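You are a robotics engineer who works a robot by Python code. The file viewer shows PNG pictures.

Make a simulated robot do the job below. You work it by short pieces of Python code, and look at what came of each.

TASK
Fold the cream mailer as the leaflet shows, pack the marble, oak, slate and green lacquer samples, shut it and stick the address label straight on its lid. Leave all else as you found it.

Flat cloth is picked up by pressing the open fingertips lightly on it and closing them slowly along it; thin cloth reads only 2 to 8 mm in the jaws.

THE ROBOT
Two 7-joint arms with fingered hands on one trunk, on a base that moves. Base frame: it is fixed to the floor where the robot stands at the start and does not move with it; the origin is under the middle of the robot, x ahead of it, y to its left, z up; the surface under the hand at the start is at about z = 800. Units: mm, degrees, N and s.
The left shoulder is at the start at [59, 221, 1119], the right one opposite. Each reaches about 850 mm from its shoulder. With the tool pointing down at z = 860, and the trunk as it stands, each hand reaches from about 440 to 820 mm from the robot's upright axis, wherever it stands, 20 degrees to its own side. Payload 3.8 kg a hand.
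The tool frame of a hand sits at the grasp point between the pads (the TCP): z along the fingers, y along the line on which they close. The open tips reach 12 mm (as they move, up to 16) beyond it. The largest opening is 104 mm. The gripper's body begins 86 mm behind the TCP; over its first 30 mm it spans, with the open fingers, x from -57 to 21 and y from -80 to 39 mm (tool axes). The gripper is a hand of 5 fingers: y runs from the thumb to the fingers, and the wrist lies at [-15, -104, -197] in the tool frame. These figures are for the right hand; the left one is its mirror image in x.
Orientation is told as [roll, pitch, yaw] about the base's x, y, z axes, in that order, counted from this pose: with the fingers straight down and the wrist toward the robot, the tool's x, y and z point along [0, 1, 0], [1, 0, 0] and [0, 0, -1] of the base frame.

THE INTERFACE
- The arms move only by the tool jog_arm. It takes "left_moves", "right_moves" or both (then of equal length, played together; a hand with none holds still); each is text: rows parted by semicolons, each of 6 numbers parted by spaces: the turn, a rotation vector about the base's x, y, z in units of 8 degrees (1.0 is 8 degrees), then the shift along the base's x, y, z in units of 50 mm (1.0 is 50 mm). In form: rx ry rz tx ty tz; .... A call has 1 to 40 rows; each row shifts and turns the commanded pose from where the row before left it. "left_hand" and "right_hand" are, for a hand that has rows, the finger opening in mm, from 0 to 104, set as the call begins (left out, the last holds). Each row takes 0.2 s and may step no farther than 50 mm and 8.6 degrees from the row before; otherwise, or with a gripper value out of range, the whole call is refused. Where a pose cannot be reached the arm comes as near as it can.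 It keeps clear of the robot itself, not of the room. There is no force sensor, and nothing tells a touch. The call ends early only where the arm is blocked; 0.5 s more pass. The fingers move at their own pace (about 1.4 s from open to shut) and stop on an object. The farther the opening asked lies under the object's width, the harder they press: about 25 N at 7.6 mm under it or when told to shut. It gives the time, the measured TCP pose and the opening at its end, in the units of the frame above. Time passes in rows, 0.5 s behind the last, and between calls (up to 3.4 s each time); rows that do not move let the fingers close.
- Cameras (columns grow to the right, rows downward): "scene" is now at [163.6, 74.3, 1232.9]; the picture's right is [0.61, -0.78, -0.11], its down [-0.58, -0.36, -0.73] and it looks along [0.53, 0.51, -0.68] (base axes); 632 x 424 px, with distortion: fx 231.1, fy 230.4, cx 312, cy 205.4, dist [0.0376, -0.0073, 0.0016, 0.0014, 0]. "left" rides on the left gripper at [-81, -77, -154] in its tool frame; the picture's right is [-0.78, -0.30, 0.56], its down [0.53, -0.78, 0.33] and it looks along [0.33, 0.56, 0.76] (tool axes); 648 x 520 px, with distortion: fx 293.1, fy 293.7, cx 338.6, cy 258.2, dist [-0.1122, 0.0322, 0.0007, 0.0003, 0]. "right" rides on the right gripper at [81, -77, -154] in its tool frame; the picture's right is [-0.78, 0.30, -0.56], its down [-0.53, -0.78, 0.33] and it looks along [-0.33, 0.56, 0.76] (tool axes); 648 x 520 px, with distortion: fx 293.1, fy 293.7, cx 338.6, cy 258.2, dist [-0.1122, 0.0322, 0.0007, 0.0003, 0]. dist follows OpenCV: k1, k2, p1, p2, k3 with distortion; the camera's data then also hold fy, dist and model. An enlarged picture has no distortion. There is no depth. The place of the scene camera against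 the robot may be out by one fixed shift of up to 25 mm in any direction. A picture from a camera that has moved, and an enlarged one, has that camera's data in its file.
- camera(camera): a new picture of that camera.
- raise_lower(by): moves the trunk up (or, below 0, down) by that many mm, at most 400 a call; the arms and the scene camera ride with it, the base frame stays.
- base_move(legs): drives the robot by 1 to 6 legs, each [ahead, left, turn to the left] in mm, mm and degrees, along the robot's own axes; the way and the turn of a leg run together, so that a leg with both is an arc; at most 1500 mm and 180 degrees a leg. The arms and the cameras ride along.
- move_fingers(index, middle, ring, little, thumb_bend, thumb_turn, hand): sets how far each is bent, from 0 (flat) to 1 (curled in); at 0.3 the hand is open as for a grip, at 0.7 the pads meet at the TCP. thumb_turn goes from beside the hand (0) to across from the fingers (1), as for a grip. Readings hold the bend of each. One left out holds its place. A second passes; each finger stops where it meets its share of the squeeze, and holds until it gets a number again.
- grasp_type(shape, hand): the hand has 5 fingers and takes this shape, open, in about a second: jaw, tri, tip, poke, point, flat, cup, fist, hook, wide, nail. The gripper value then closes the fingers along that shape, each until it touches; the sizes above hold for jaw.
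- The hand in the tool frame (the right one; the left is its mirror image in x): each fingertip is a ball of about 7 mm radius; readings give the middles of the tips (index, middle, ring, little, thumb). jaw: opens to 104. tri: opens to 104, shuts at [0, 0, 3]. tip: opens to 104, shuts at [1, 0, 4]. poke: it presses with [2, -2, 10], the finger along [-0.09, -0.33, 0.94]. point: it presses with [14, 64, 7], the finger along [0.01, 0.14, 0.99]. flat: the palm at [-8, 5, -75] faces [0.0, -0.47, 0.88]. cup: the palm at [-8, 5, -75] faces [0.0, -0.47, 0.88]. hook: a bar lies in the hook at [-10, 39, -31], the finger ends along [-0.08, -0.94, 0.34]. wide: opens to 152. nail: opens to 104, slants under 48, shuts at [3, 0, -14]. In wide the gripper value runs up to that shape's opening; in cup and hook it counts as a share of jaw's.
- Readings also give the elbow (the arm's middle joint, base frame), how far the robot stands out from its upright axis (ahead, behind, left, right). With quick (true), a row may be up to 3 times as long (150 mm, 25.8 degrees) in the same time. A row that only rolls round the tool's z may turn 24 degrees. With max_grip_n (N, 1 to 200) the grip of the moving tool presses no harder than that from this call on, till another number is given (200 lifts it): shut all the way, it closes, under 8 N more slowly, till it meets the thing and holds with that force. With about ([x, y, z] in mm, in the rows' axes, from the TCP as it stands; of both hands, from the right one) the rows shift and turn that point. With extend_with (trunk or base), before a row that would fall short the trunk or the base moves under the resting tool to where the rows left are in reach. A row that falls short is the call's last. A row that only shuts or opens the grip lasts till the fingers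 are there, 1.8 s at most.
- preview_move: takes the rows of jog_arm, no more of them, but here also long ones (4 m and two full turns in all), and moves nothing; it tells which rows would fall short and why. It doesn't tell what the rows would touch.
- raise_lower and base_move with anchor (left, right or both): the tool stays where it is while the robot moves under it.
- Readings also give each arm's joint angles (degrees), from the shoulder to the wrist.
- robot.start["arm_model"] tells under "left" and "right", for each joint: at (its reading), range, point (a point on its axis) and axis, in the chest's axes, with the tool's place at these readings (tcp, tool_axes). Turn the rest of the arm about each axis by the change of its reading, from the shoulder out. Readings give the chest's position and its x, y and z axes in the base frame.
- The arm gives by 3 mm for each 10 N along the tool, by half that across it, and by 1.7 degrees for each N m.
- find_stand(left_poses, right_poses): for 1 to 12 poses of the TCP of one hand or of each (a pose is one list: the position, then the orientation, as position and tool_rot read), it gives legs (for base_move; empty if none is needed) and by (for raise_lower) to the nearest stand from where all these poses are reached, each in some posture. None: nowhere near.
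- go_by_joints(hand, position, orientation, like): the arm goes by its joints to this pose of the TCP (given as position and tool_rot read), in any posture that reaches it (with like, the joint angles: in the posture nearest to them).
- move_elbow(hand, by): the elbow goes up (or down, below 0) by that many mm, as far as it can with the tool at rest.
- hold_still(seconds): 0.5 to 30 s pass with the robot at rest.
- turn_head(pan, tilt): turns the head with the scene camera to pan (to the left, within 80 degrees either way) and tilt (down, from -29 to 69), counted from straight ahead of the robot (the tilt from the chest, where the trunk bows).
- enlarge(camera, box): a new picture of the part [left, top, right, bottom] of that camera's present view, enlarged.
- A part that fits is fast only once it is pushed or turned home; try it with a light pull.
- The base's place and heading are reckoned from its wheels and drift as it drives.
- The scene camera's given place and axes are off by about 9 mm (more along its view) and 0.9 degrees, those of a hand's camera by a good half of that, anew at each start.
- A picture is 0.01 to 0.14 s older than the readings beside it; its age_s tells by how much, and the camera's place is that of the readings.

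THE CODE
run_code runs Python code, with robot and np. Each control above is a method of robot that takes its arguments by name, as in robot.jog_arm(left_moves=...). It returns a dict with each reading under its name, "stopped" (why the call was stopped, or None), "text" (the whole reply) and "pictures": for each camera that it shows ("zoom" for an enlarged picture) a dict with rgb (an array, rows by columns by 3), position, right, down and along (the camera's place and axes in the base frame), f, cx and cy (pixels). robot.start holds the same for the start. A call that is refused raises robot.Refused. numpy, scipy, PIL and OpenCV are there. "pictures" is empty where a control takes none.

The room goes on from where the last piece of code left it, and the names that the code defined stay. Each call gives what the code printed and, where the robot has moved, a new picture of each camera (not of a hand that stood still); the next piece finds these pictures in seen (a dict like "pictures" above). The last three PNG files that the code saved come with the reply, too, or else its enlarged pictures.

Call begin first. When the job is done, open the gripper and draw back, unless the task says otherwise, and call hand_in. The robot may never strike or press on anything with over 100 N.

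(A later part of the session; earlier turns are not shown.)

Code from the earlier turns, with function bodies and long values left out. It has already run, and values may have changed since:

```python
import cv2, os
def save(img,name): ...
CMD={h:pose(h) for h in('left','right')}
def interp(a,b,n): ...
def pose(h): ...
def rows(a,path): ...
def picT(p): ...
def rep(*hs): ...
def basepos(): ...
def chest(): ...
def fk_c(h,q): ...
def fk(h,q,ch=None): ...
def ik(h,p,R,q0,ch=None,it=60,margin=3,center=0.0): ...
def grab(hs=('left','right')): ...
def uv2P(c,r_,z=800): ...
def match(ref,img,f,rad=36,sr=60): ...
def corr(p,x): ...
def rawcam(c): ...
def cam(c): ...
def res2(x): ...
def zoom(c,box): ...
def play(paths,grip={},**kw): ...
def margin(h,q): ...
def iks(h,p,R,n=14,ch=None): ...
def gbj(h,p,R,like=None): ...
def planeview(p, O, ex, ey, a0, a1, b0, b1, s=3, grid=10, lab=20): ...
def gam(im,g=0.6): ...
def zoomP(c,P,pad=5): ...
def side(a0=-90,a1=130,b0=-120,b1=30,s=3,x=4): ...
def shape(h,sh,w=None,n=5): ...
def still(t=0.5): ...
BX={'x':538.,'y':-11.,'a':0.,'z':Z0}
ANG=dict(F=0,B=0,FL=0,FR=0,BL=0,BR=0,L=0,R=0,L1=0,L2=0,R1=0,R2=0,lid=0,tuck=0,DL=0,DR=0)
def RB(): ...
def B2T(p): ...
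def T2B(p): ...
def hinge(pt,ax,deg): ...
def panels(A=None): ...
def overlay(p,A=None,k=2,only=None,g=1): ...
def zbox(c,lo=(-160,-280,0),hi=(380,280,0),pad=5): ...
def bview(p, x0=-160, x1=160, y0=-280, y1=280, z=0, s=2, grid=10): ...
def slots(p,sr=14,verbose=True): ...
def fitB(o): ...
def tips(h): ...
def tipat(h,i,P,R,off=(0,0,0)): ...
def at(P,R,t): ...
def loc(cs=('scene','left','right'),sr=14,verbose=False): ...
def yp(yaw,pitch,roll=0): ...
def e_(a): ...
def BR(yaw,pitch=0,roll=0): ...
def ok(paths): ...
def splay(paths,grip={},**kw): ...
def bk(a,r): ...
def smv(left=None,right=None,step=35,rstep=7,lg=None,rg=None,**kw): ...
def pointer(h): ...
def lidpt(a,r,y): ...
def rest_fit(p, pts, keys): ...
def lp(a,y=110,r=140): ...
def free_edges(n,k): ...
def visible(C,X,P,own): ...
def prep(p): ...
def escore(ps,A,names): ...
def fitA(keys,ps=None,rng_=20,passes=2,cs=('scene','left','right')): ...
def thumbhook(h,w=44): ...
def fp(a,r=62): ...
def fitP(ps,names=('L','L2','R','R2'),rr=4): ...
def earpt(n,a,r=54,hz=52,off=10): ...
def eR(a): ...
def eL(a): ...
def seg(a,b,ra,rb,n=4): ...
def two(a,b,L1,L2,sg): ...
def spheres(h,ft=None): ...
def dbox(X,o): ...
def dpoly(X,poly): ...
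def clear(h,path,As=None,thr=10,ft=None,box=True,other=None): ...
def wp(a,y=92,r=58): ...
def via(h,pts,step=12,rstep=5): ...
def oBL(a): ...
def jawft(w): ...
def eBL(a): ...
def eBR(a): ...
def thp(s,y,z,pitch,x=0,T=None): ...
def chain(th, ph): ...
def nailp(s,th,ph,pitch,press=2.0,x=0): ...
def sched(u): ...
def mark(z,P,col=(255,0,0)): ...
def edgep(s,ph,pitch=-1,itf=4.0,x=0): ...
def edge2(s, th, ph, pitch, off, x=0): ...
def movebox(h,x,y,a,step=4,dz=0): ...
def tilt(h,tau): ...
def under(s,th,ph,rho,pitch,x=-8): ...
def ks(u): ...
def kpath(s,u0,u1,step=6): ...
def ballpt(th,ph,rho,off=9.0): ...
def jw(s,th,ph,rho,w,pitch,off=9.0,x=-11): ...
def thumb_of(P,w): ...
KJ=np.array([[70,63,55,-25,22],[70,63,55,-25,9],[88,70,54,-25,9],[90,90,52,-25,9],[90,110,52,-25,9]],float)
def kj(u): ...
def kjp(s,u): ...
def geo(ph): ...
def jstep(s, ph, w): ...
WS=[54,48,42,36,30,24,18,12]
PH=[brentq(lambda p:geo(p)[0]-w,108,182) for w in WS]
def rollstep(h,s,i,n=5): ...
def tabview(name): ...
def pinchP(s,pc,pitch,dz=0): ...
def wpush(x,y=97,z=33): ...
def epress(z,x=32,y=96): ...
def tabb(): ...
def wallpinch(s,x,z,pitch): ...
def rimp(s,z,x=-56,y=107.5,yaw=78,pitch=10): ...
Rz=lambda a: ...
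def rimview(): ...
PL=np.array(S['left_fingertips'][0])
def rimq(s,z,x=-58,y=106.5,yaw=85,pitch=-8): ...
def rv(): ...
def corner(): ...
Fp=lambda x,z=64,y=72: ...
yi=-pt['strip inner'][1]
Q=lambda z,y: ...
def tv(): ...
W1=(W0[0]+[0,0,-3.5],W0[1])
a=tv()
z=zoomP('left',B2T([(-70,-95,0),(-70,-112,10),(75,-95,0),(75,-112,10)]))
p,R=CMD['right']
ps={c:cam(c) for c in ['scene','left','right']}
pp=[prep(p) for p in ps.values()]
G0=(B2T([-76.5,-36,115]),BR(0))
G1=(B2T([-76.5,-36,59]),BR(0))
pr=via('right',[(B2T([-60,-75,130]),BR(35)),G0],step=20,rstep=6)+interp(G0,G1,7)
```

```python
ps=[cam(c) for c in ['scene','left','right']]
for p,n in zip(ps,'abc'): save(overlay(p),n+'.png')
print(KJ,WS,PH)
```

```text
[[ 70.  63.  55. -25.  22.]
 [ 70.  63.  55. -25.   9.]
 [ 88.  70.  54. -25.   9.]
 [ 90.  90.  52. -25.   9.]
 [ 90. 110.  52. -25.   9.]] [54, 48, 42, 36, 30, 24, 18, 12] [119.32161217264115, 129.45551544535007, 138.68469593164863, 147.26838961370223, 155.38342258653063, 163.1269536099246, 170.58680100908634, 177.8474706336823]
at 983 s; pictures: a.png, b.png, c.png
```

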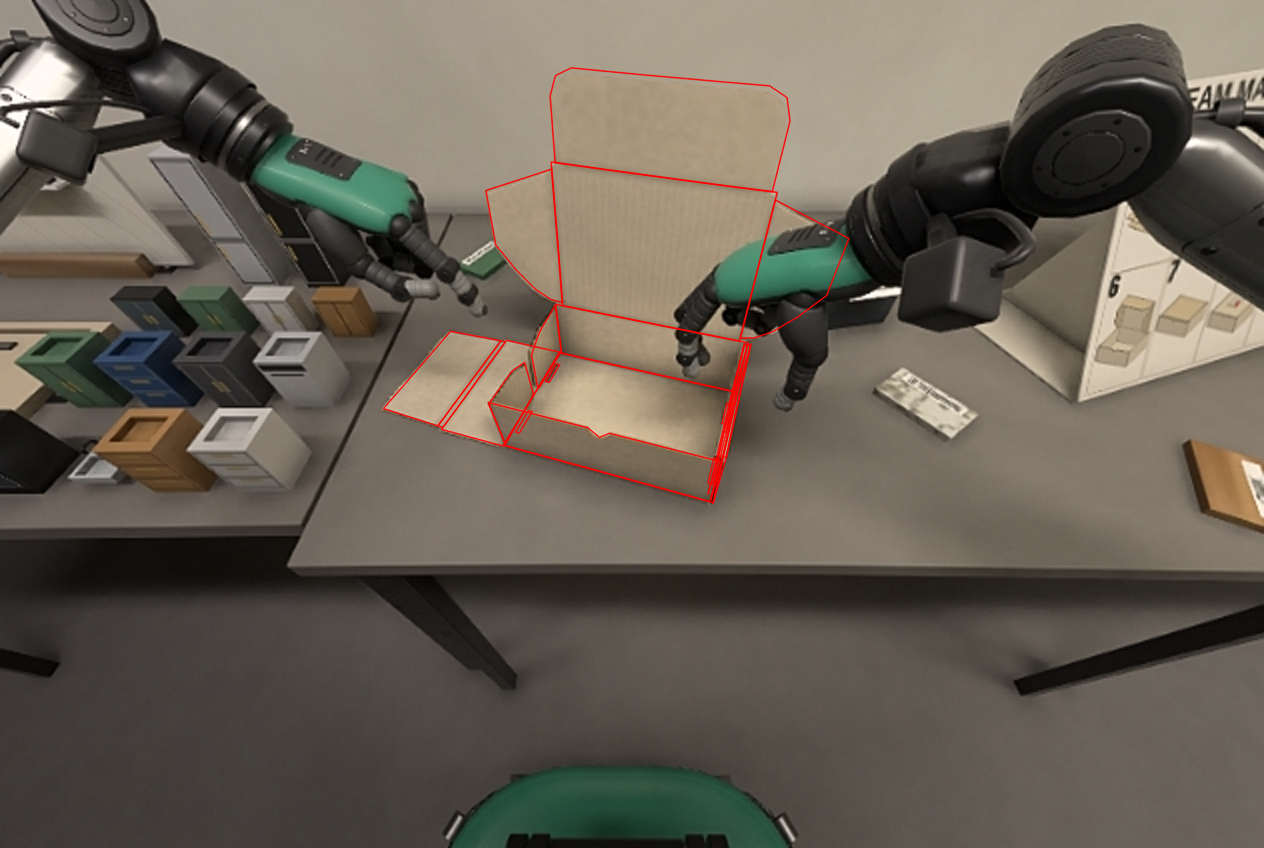

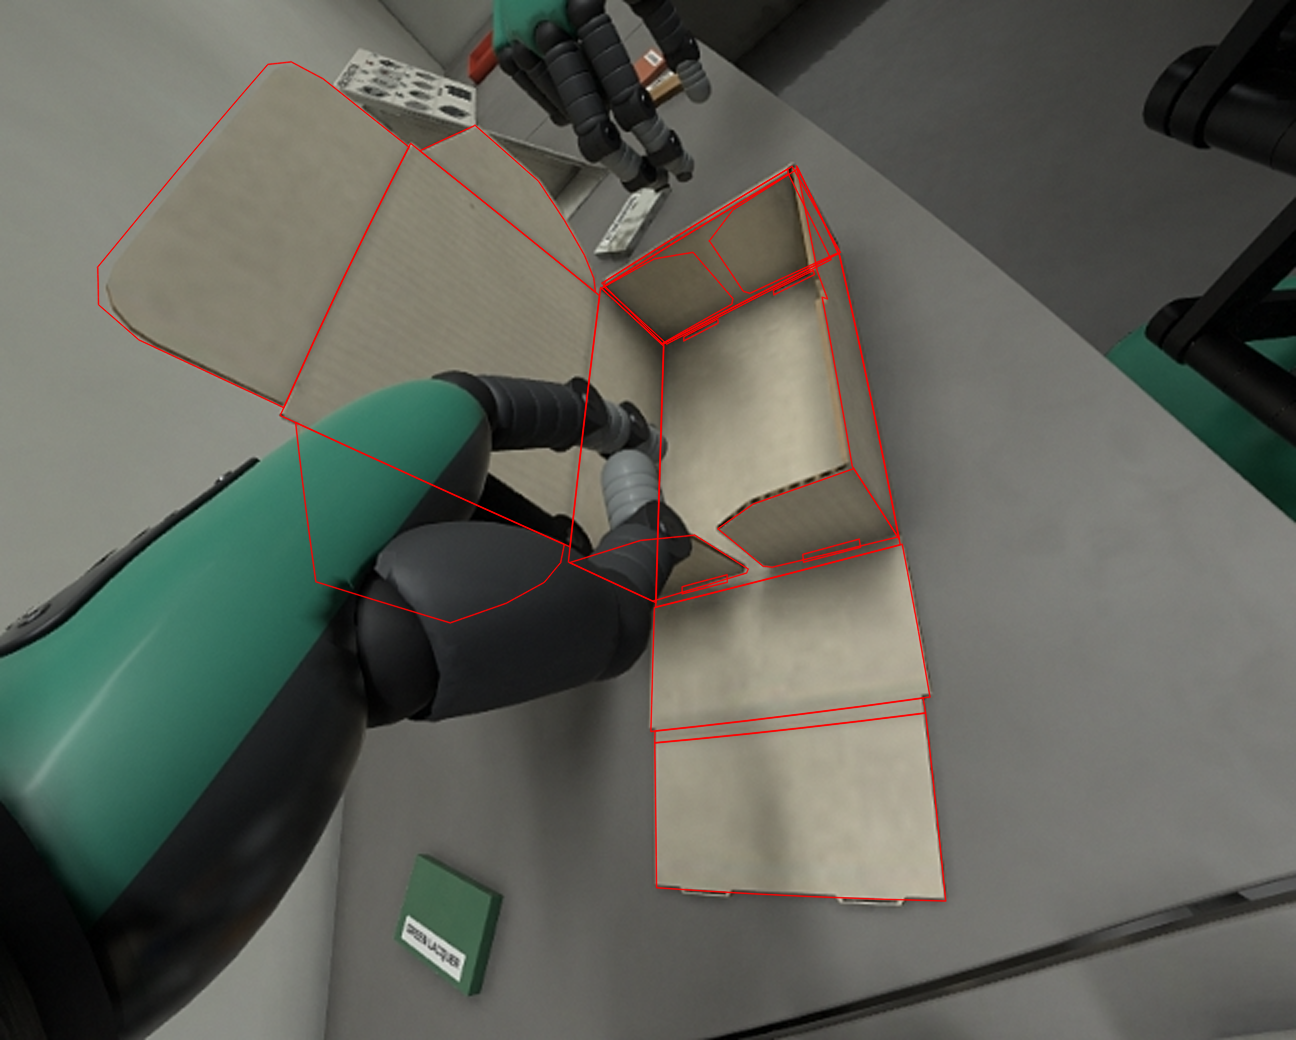

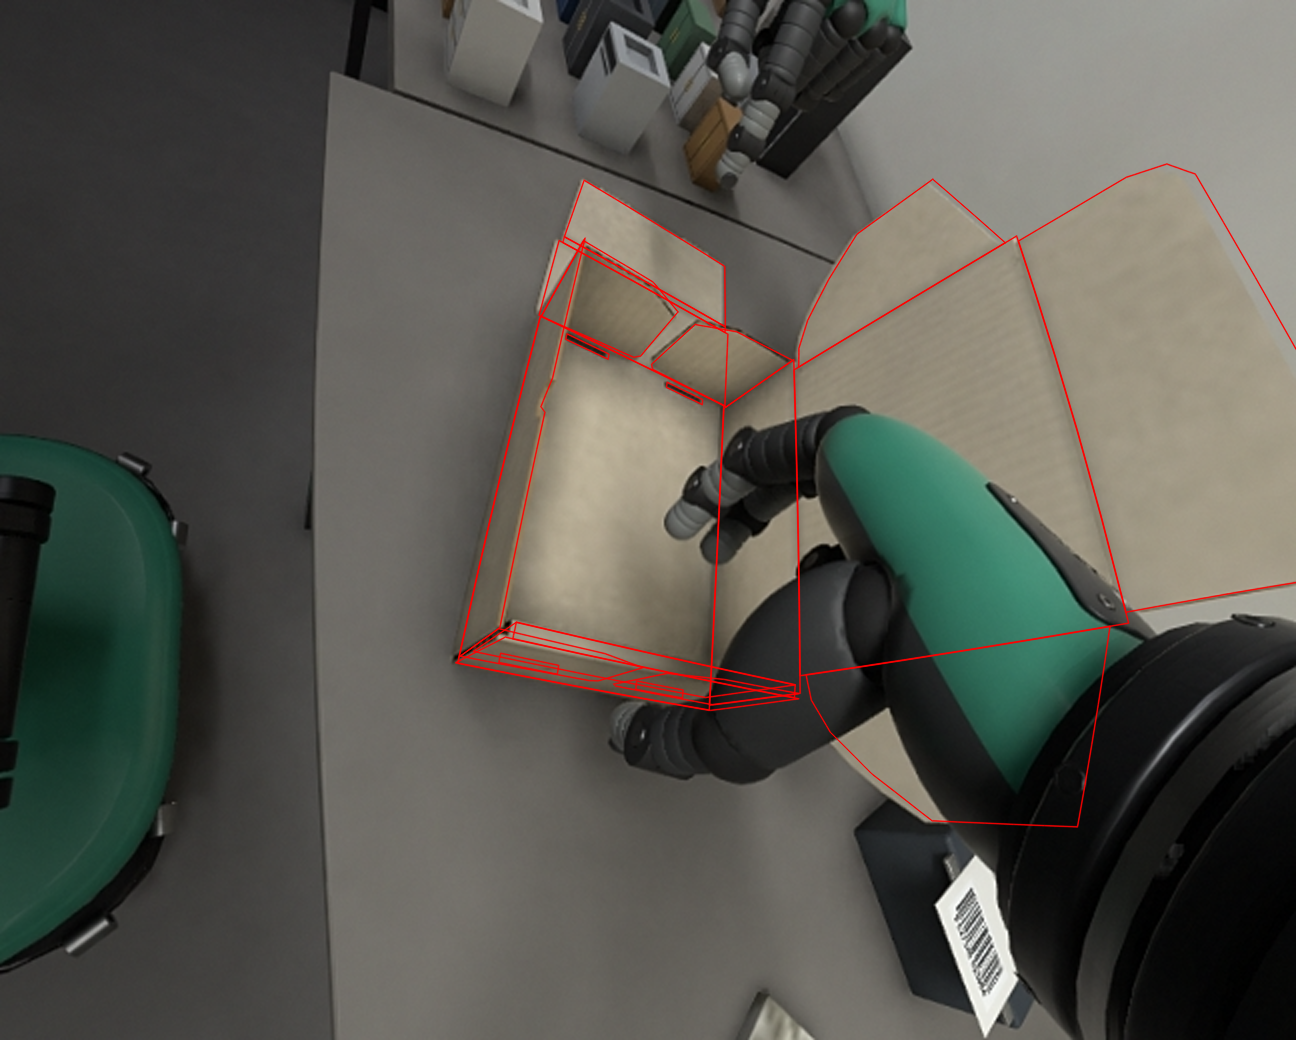

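```python
print(len(pr),T2B(pr[0][0]),T2B(pr[-1][0]),T2B(CMD['right'][0]))
clear('right',pr)
splay({'right':pr})
print(T2B(tips('right')).round(1))
ps=[cam(c) for c in ['scene','left','right']]
for p,n in zip(ps,'abc'): save(overlay(p),n+'.png')
```

```text
20 [ -43.5 -106.4  134.3] [-76.5 -36.   59. ] [ -40.8 -111.6  135. ]
clear right {'ring/F': (6, 19)}
right [462.2 -33.  862.1] [  0.    0.1 -17.7] err [ 3.   1.8 -1.1] [0.  0.1 0. ] w 60.2 q [  83   28  -86  122   39 -106  104]
[[ -37.2  -24.6   53.9]
 [ -36.6  -42.5   53.6]
 [ -81.7  -58.5  113. ]
 [ -81.6  -69.8  120.6]
 [-112.5  -33.7   54.6]]
at 987 s; pictures: scene, right, a.png, b.png, c.png
```

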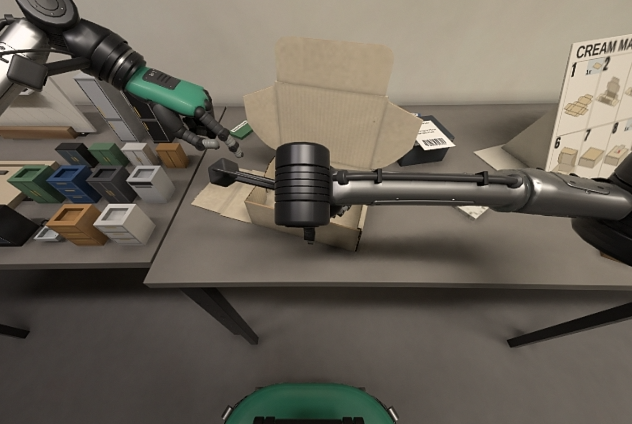

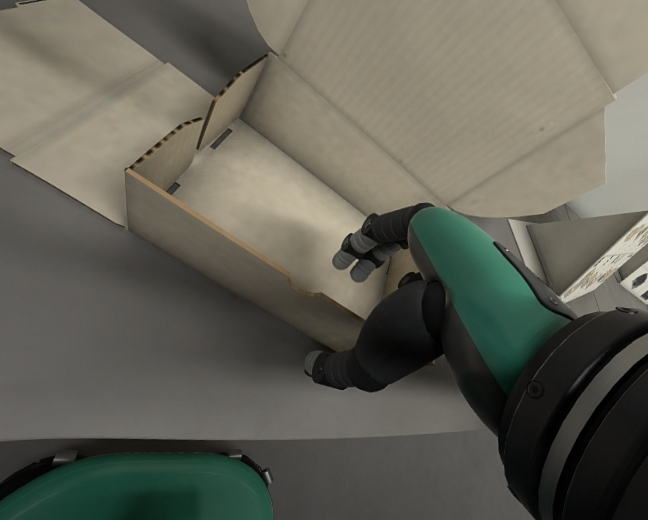

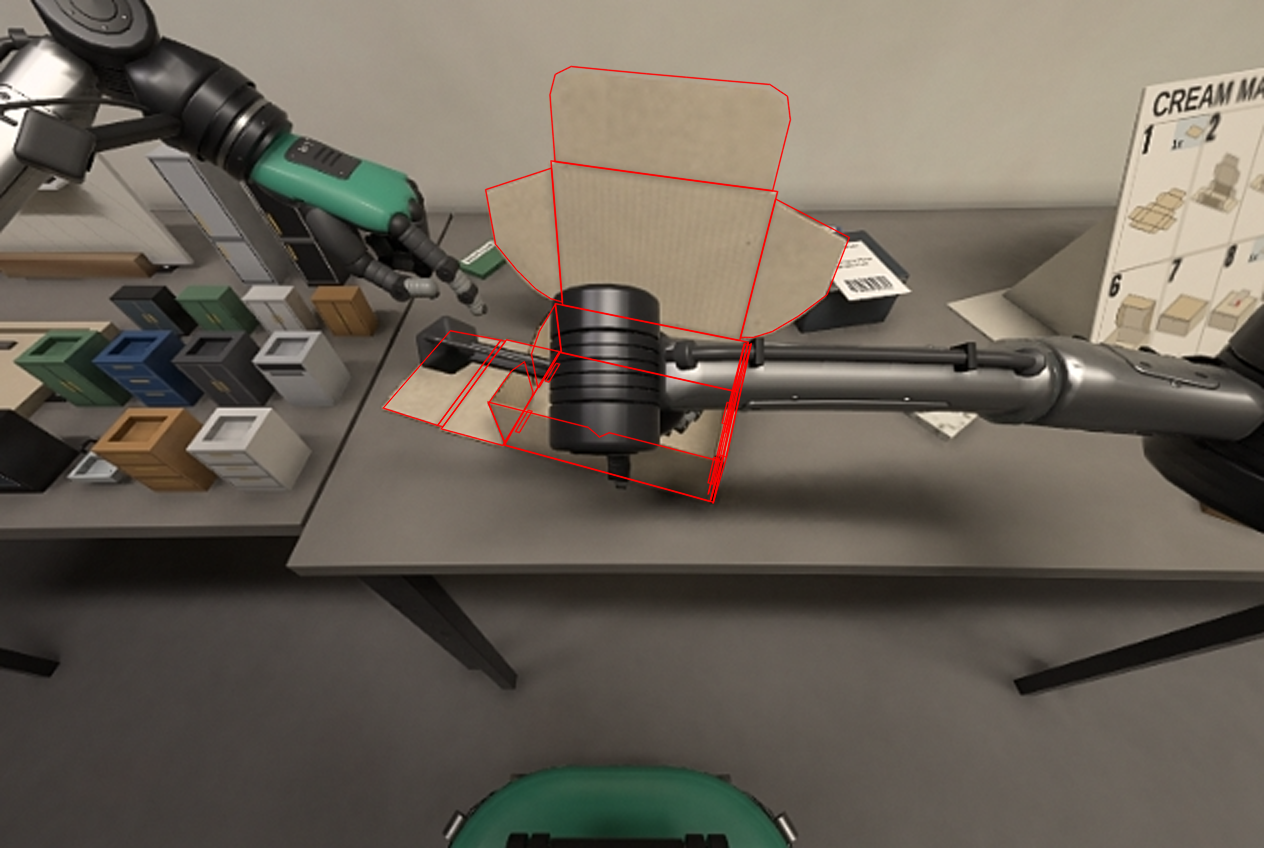

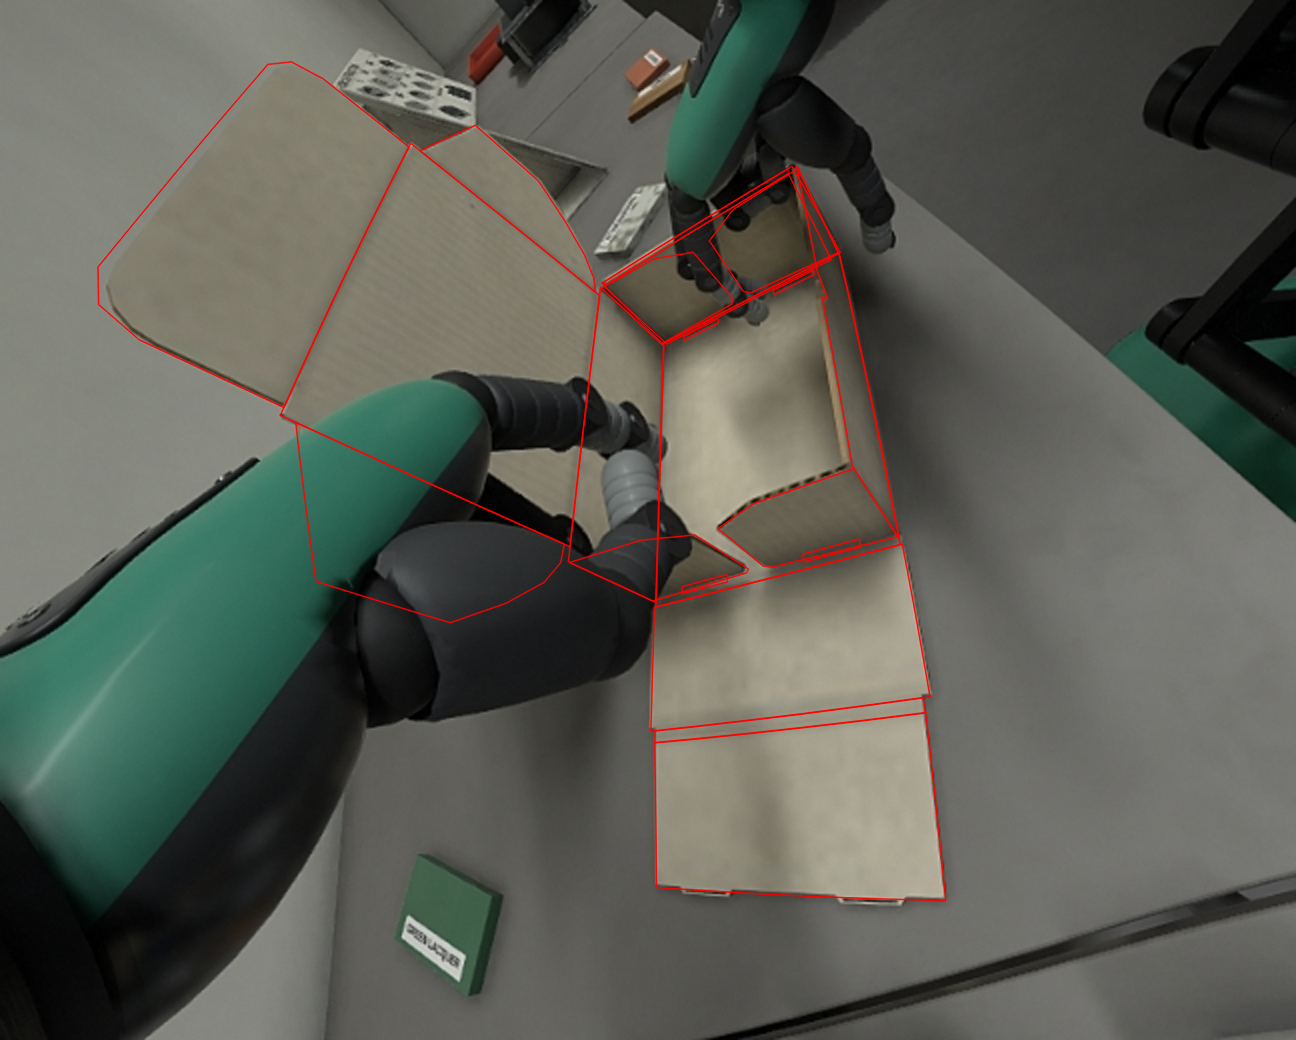

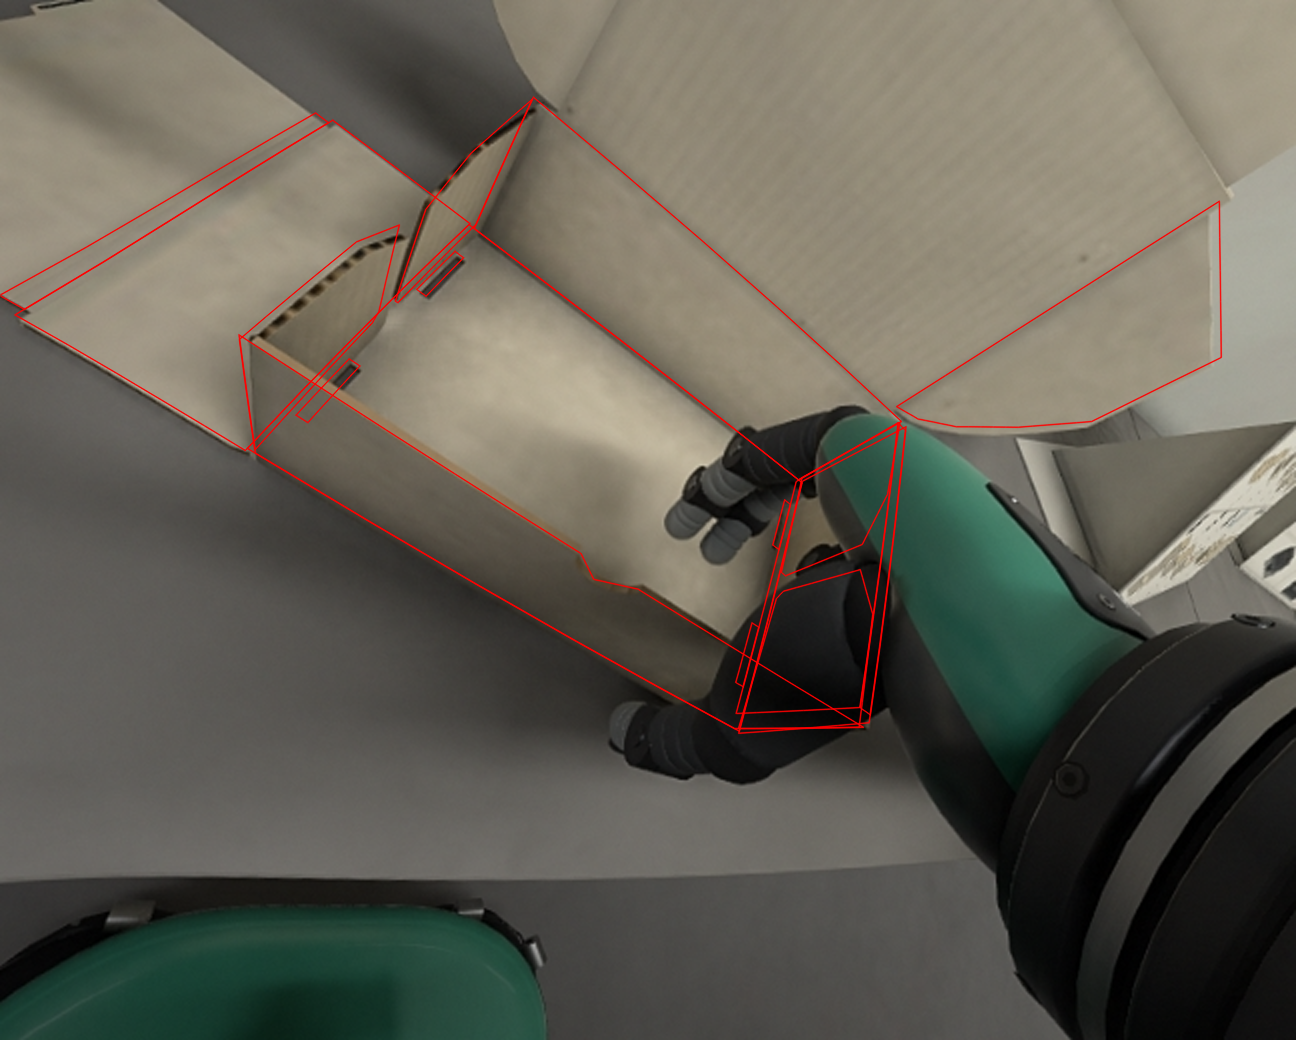

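```python
play({'right':[G1]*8},{'right':0},max_grip_n=12);rep('right')
print(T2B(tips('right')).round(1))
ps=[cam(c) for c in ['scene','left','right']]
fitP(ps,names=('L','L2','F','R','FL'),rr=3)
fitA(['F','FL','BL'],ps,rng_=6)
for p,n in zip(ps[1:],'bc'): save(overlay(p),n+'.png')
```

```text
right [462.3 -33.  862.2] [  0.    0.1 -17.7] err [ 3.1  1.8 -1. ] [0.  0.1 0. ] w 2.4 q [  83   28  -86  122   39 -106  104]
[[-69.  -25.1  54.8]
 [-67.5 -43.   54.7]
 [-80.  -58.6 123.4]
 [-80.8 -70.  128. ]
 [-81.6 -33.7  55.6]]
box {'x': 544.2, 'y': -25.0, 'a': -17.9, 'z': 804.2}
{'F': 89.0, 'FL': 90.0, 'BL': 91.0}
at 991 s; pictures: scene, right, b.png, c.png
```

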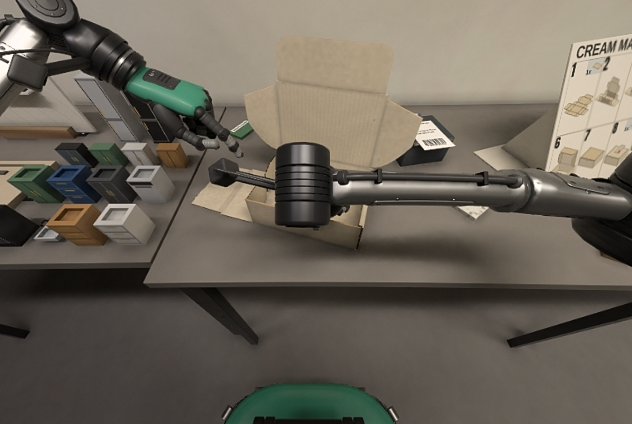

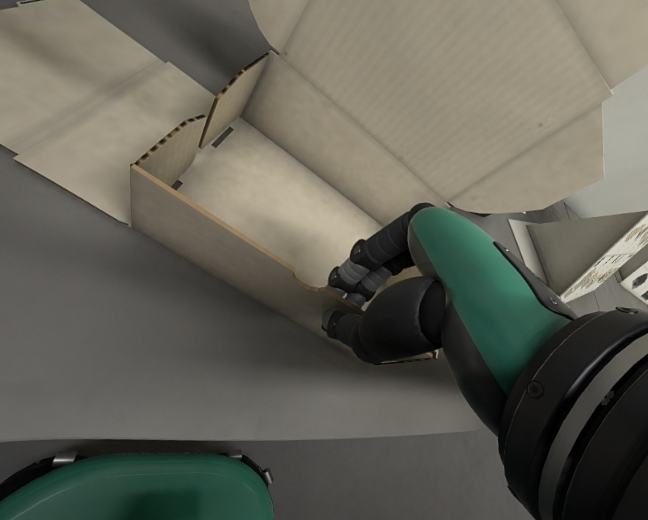

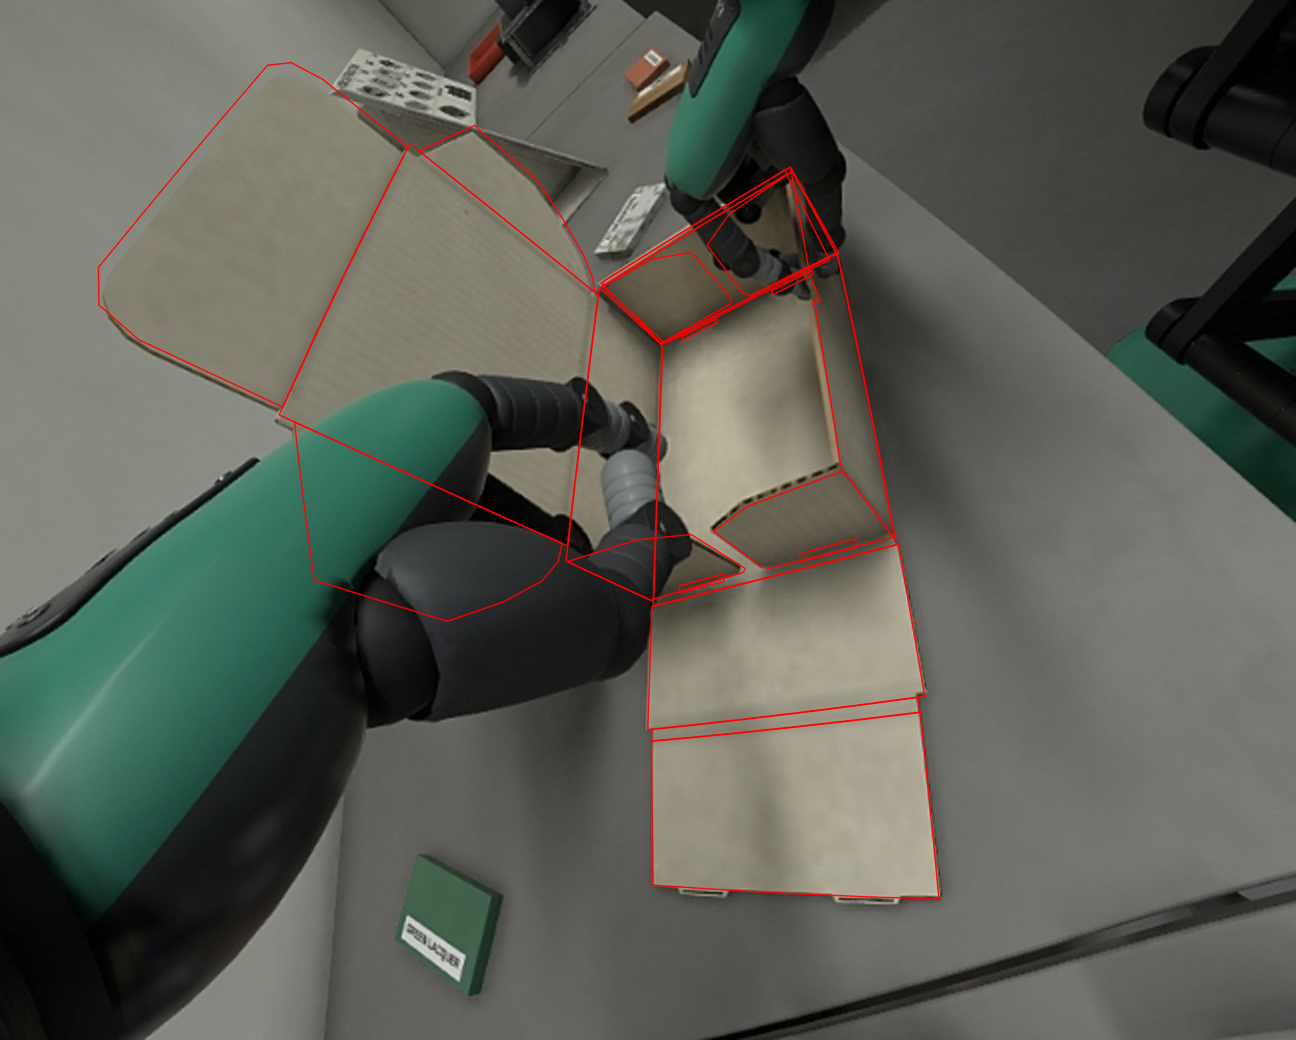

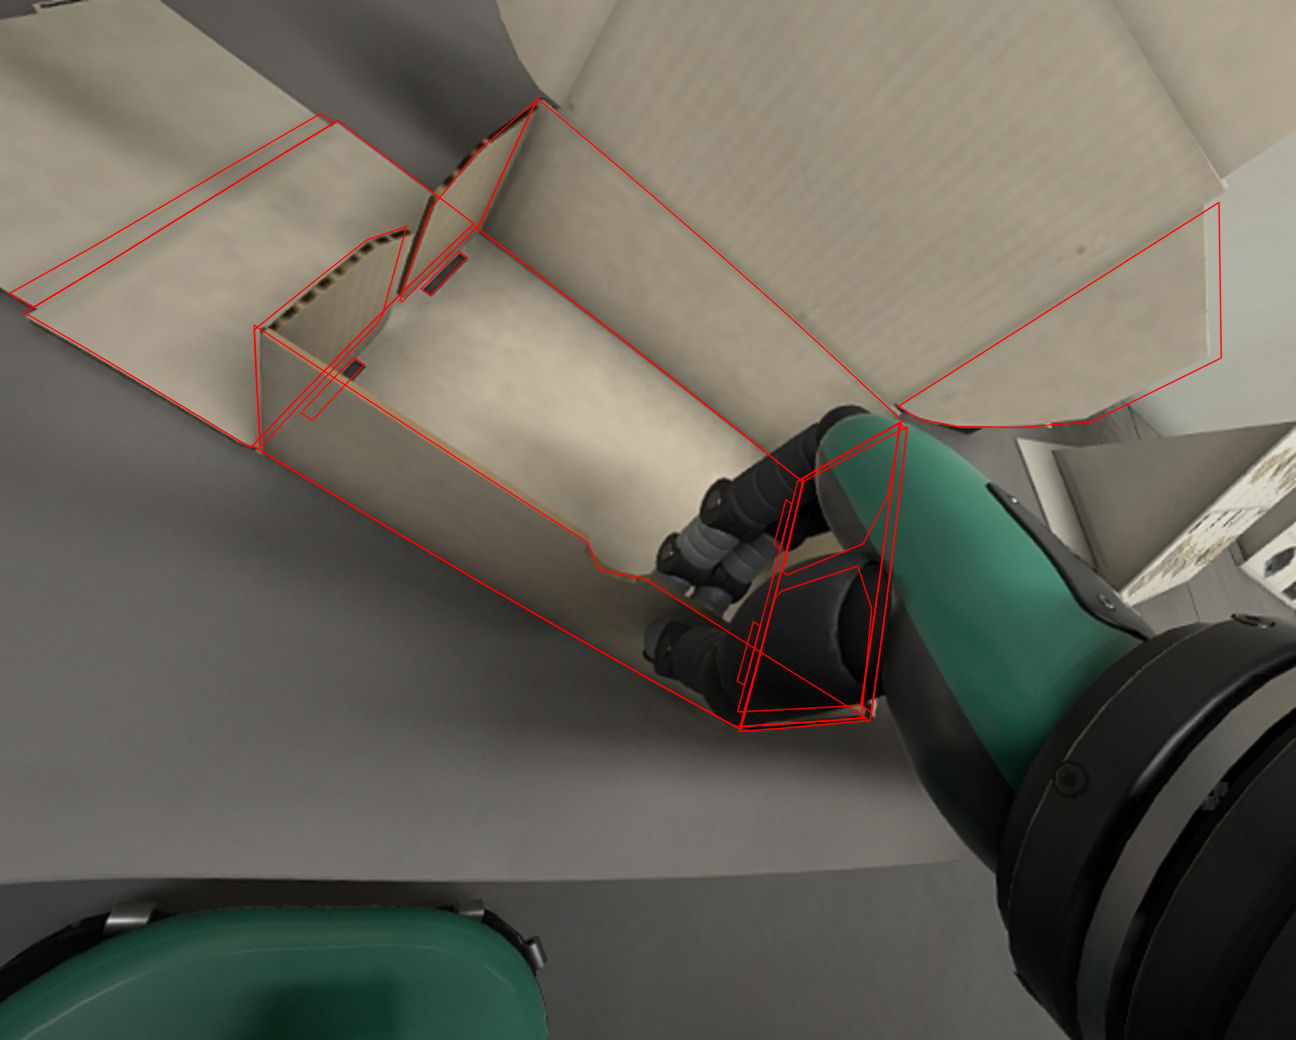

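```python
movebox('right',522,-80,0)
ps=[cam(c) for c in ['scene','left','right']]
fitP(ps,names=('L','L2','F','R','FL'),rr=4)
for p,n in zip(ps,'abc'): save(overlay(p),n+'.png')
```

```text
right [ 446.5 -113.6  862.1] [ 0.  -0.2  0.3] err [ 2.4  1.8 -1.1] [ 0.  -0.2  0.1] w 1.1 q [ 82  53 -86 137  38 -86  84]
right [ 446.2 -114.   863.5] [ 0.  -0.2  0.3] err [2.2 1.5 0.3] [ 0.  -0.2  0.1] w 1.1 q [ 82  53 -86 137  39 -86  84]
box {'x': 524.5, 'y': -80.2, 'a': -0.3, 'z': 804.2}
at 995 s; pictures: scene, right, a.png, b.png, c.png
```

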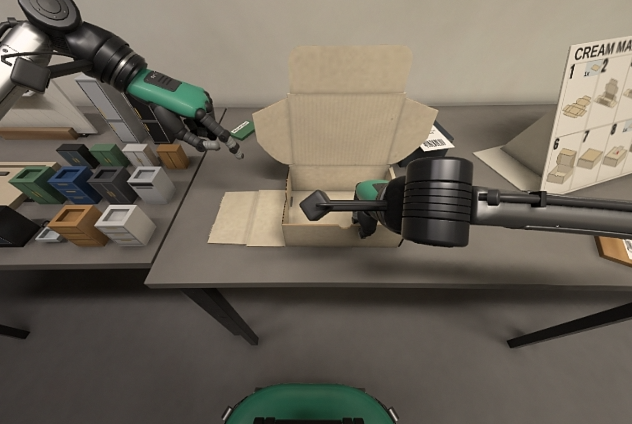

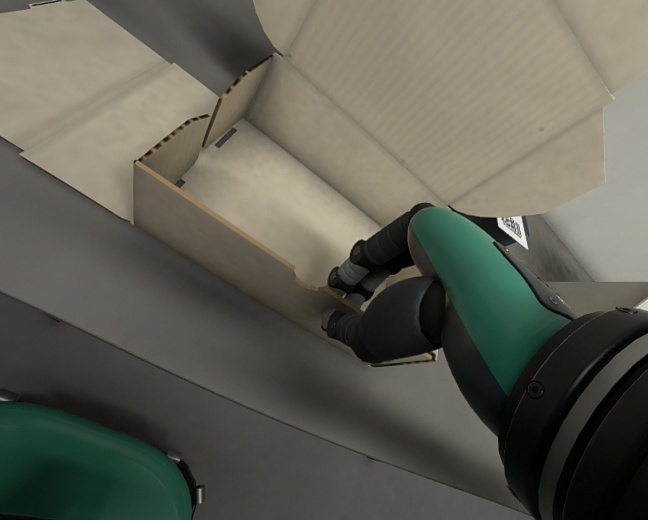

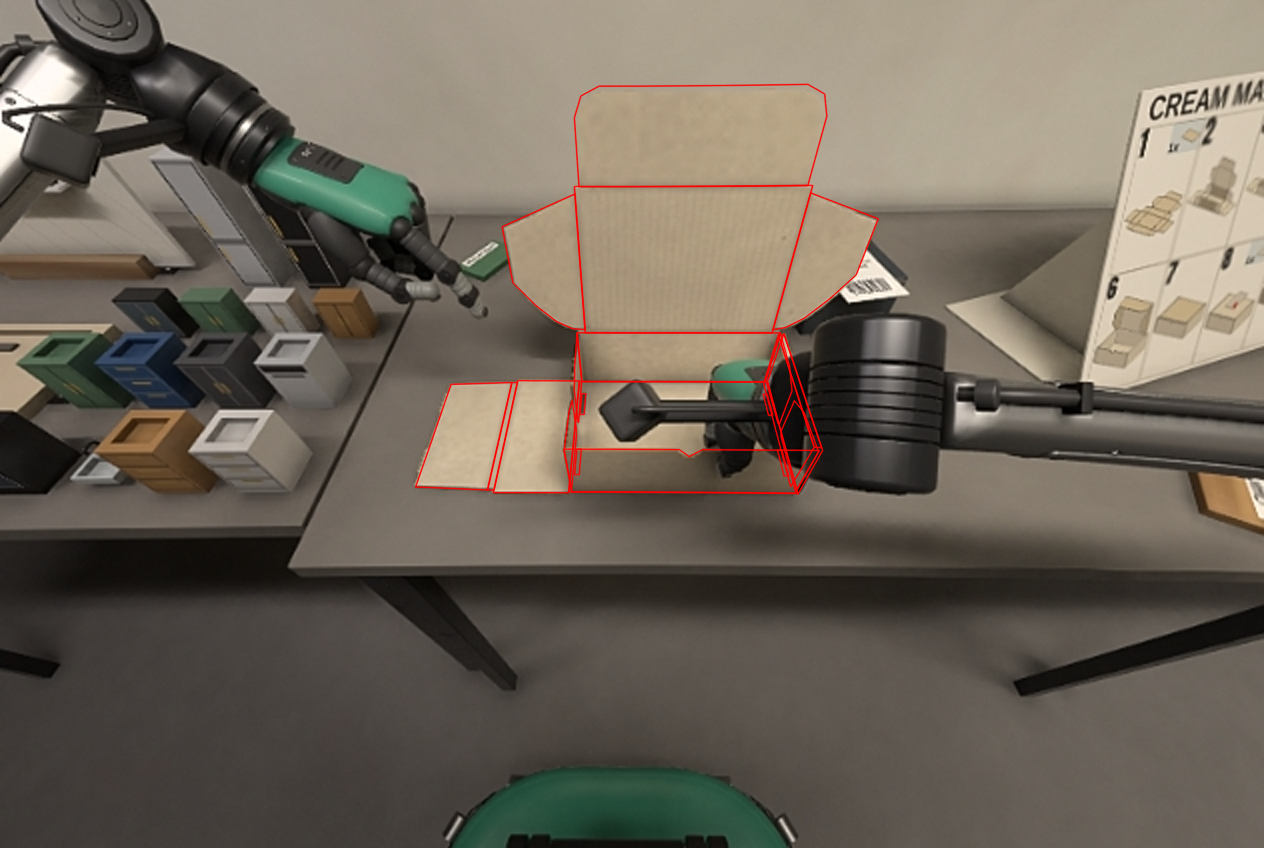

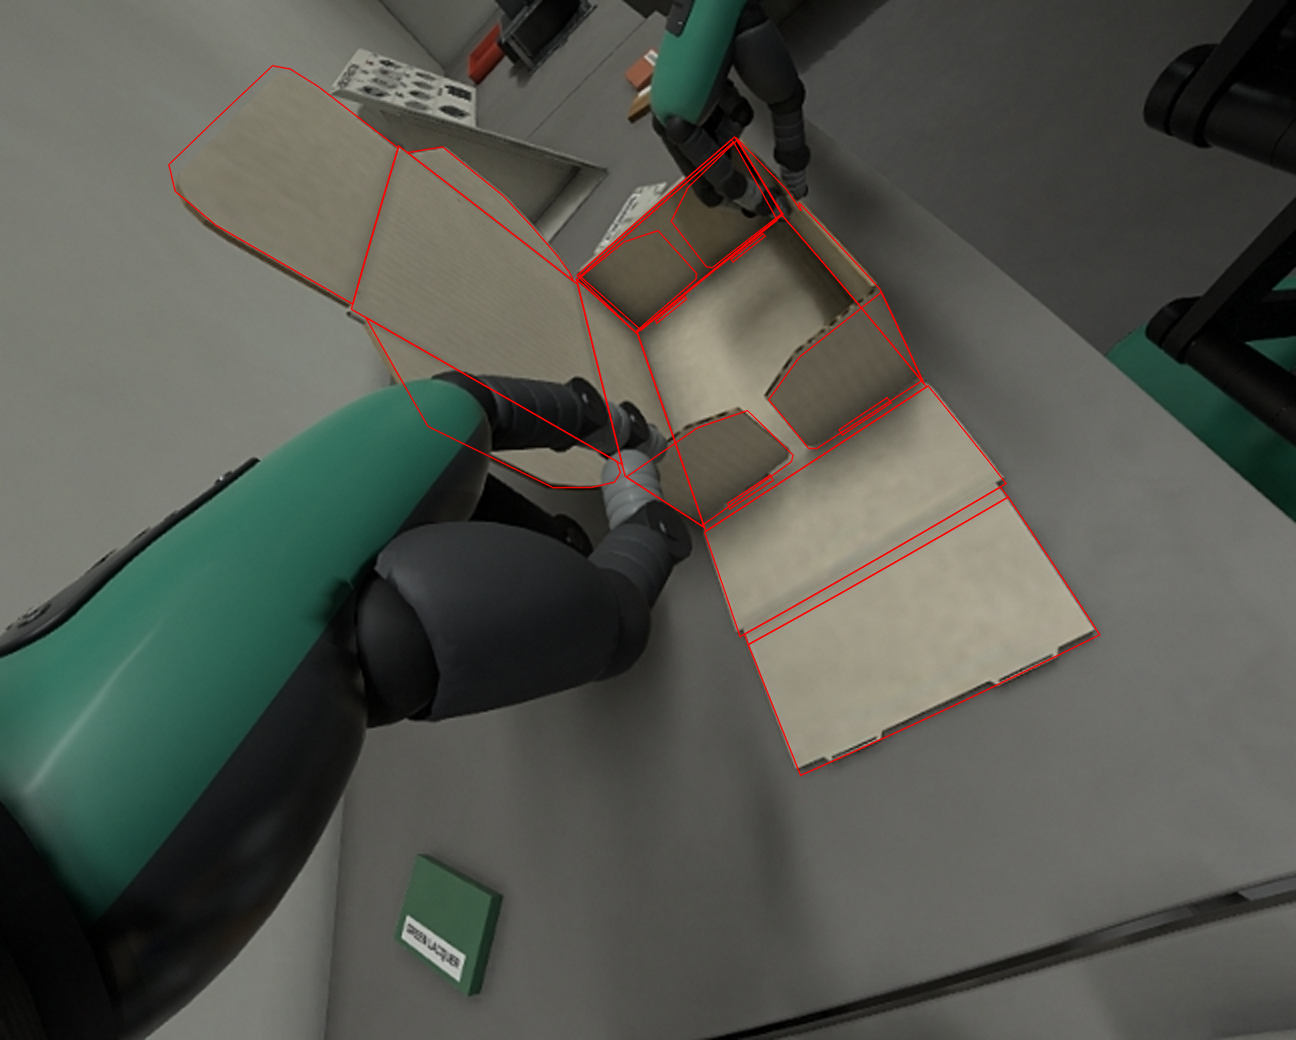

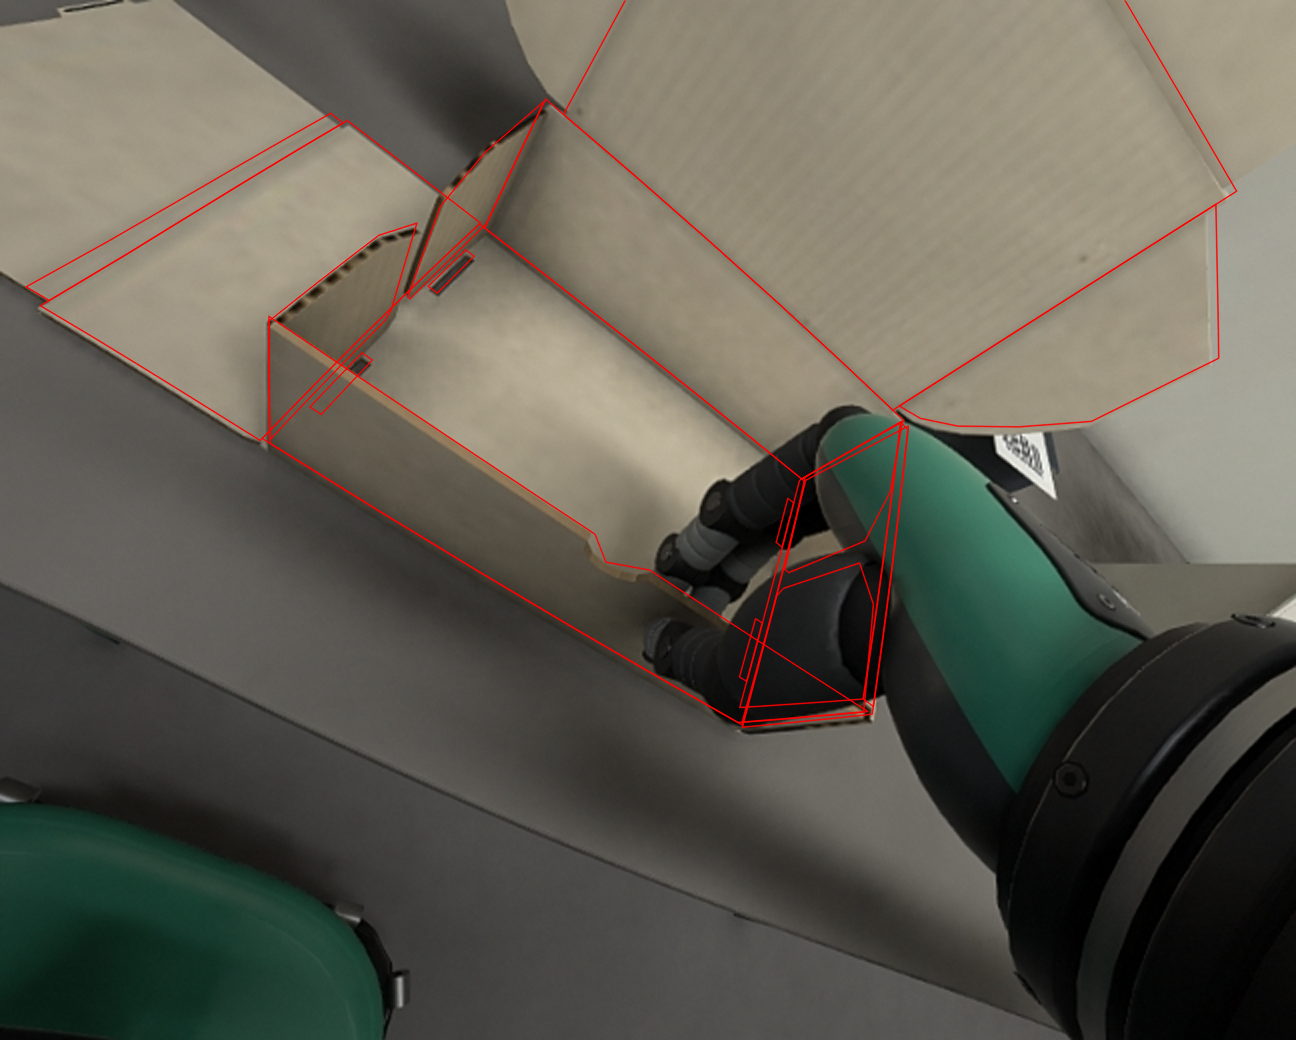

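```python
fitA(['B','lid','DL','DR'],ps,rng_=6)
P=panels()
for k in ['DL','DR','L','L1','L2','lid','tuck']:
    if k in P: print(k,P[k].round(1).tolist())
print(P.keys())
z=zoomP('left',B2T([[60,100,60],[100,170,60],[100,170,230],[60,100,230],[76,113,0]]),pad=10)
save(overlay(z,k=1),'a.png')
```

```text
{'B': 87.0, 'lid': -2.2, 'DL': 14.0, 'DR': 2.0}
DL [[80.2, 101.0, 77.9], [77.4, 113.6, 81.2], [74.5, 129.1, 92.5], [71.9, 147.6, 114.8], [70.0, 165.0, 142.1], [74.9, 165.0, 195.8], [92.9, 101.0, 217.3]]
DR [[80.2, -101.0, 77.9], [80.1, -114.0, 80.9], [80.5, -130.0, 91.9], [81.8, -149.0, 113.9], [83.7, -167.0, 140.8], [88.5, -167.0, 194.6], [92.9, -101.0, 217.3]]
L [[-77.0, 113.0, 0.0], [77.0, 113.0, 0.0], [77.0, 187.5, 0.0], [-77.0, 187.5, 0.0]]
L1 [[-74.0, 187.5, 0.0], [74.0, 187.5, 0.0], [74.0, 194.0, 0.0], [-74.0, 194.0, 0.0]]
L2 [[-74.0, 194.0, 0.0], [74.0, 194.0, 0.0], [70.5, 266.0, 0.0], [-70.5, 266.0, 0.0]]
lid [[79.9, -101.0, 73.9], [79.9, 101.0, 73.9], [93.5, 101.0, 223.3], [93.5, -101.0, 223.3]]
tuck [[93.5, -97.0, 223.3], [93.5, 97.0, 223.3], [98.0, 97.0, 273.1], [99.3, 91.0, 287.0], [99.8, 77.0, 293.0], [99.8, -77.0, 293.0], [99.3, -91.0, 287.0], [98.0, -97.0, 273.1]]
dict_keys(['base', 'F', 'B', 'lid', 'tuck', 'FL', 'BL', 'L', 'L1', 'L2', 'DL', 'sLa', 'sLb', 'FR', 'BR', 'R', 'R1', 'R2', 'DR', 'sRa', 'sRb'])
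at 995 s; pictures: a.png
```

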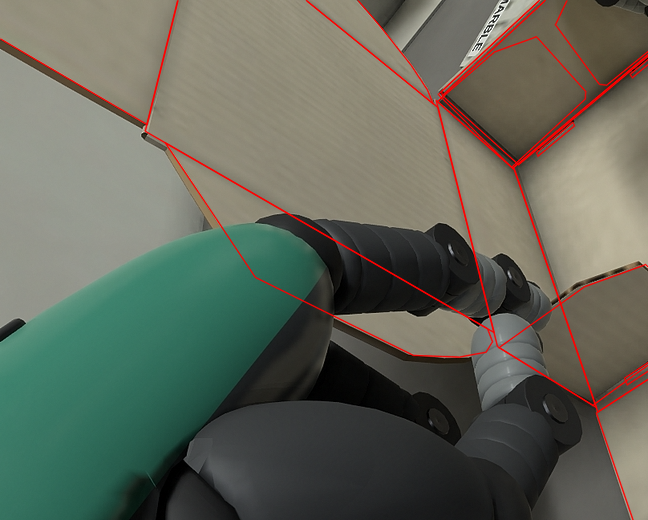

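```python
Rq=BR(-55,-25)
q=lambda x,y=153,z=145: at(B2T([x,y,z]),Rq,PL)
pl=via('left',[q(30,175,150),q(55)])
clear('left',pl)
pl2=interp(q(55),q(102,150),10)
clear('left',pl2,box=False)
ok({'left':pl+pl2})
splay({'left':pl})
ps=[cam(c) for c in ['left','right']]
for p,n in zip(ps,'abc'): save(overlay(p),n+'.png')
```

```text
clear left {'index/DL': (10, 10)}
clear left {}
left [558.7 128.4 921. ] [ -0.1 -25.1 -55.4] err [ 0.1  0.8 -0.9] [-0.1  0.  -0.1] w 0.2 q [ 39  58 -28 113  91 -46 -28]
at 998 s; pictures: scene, left, a.png, b.png
```

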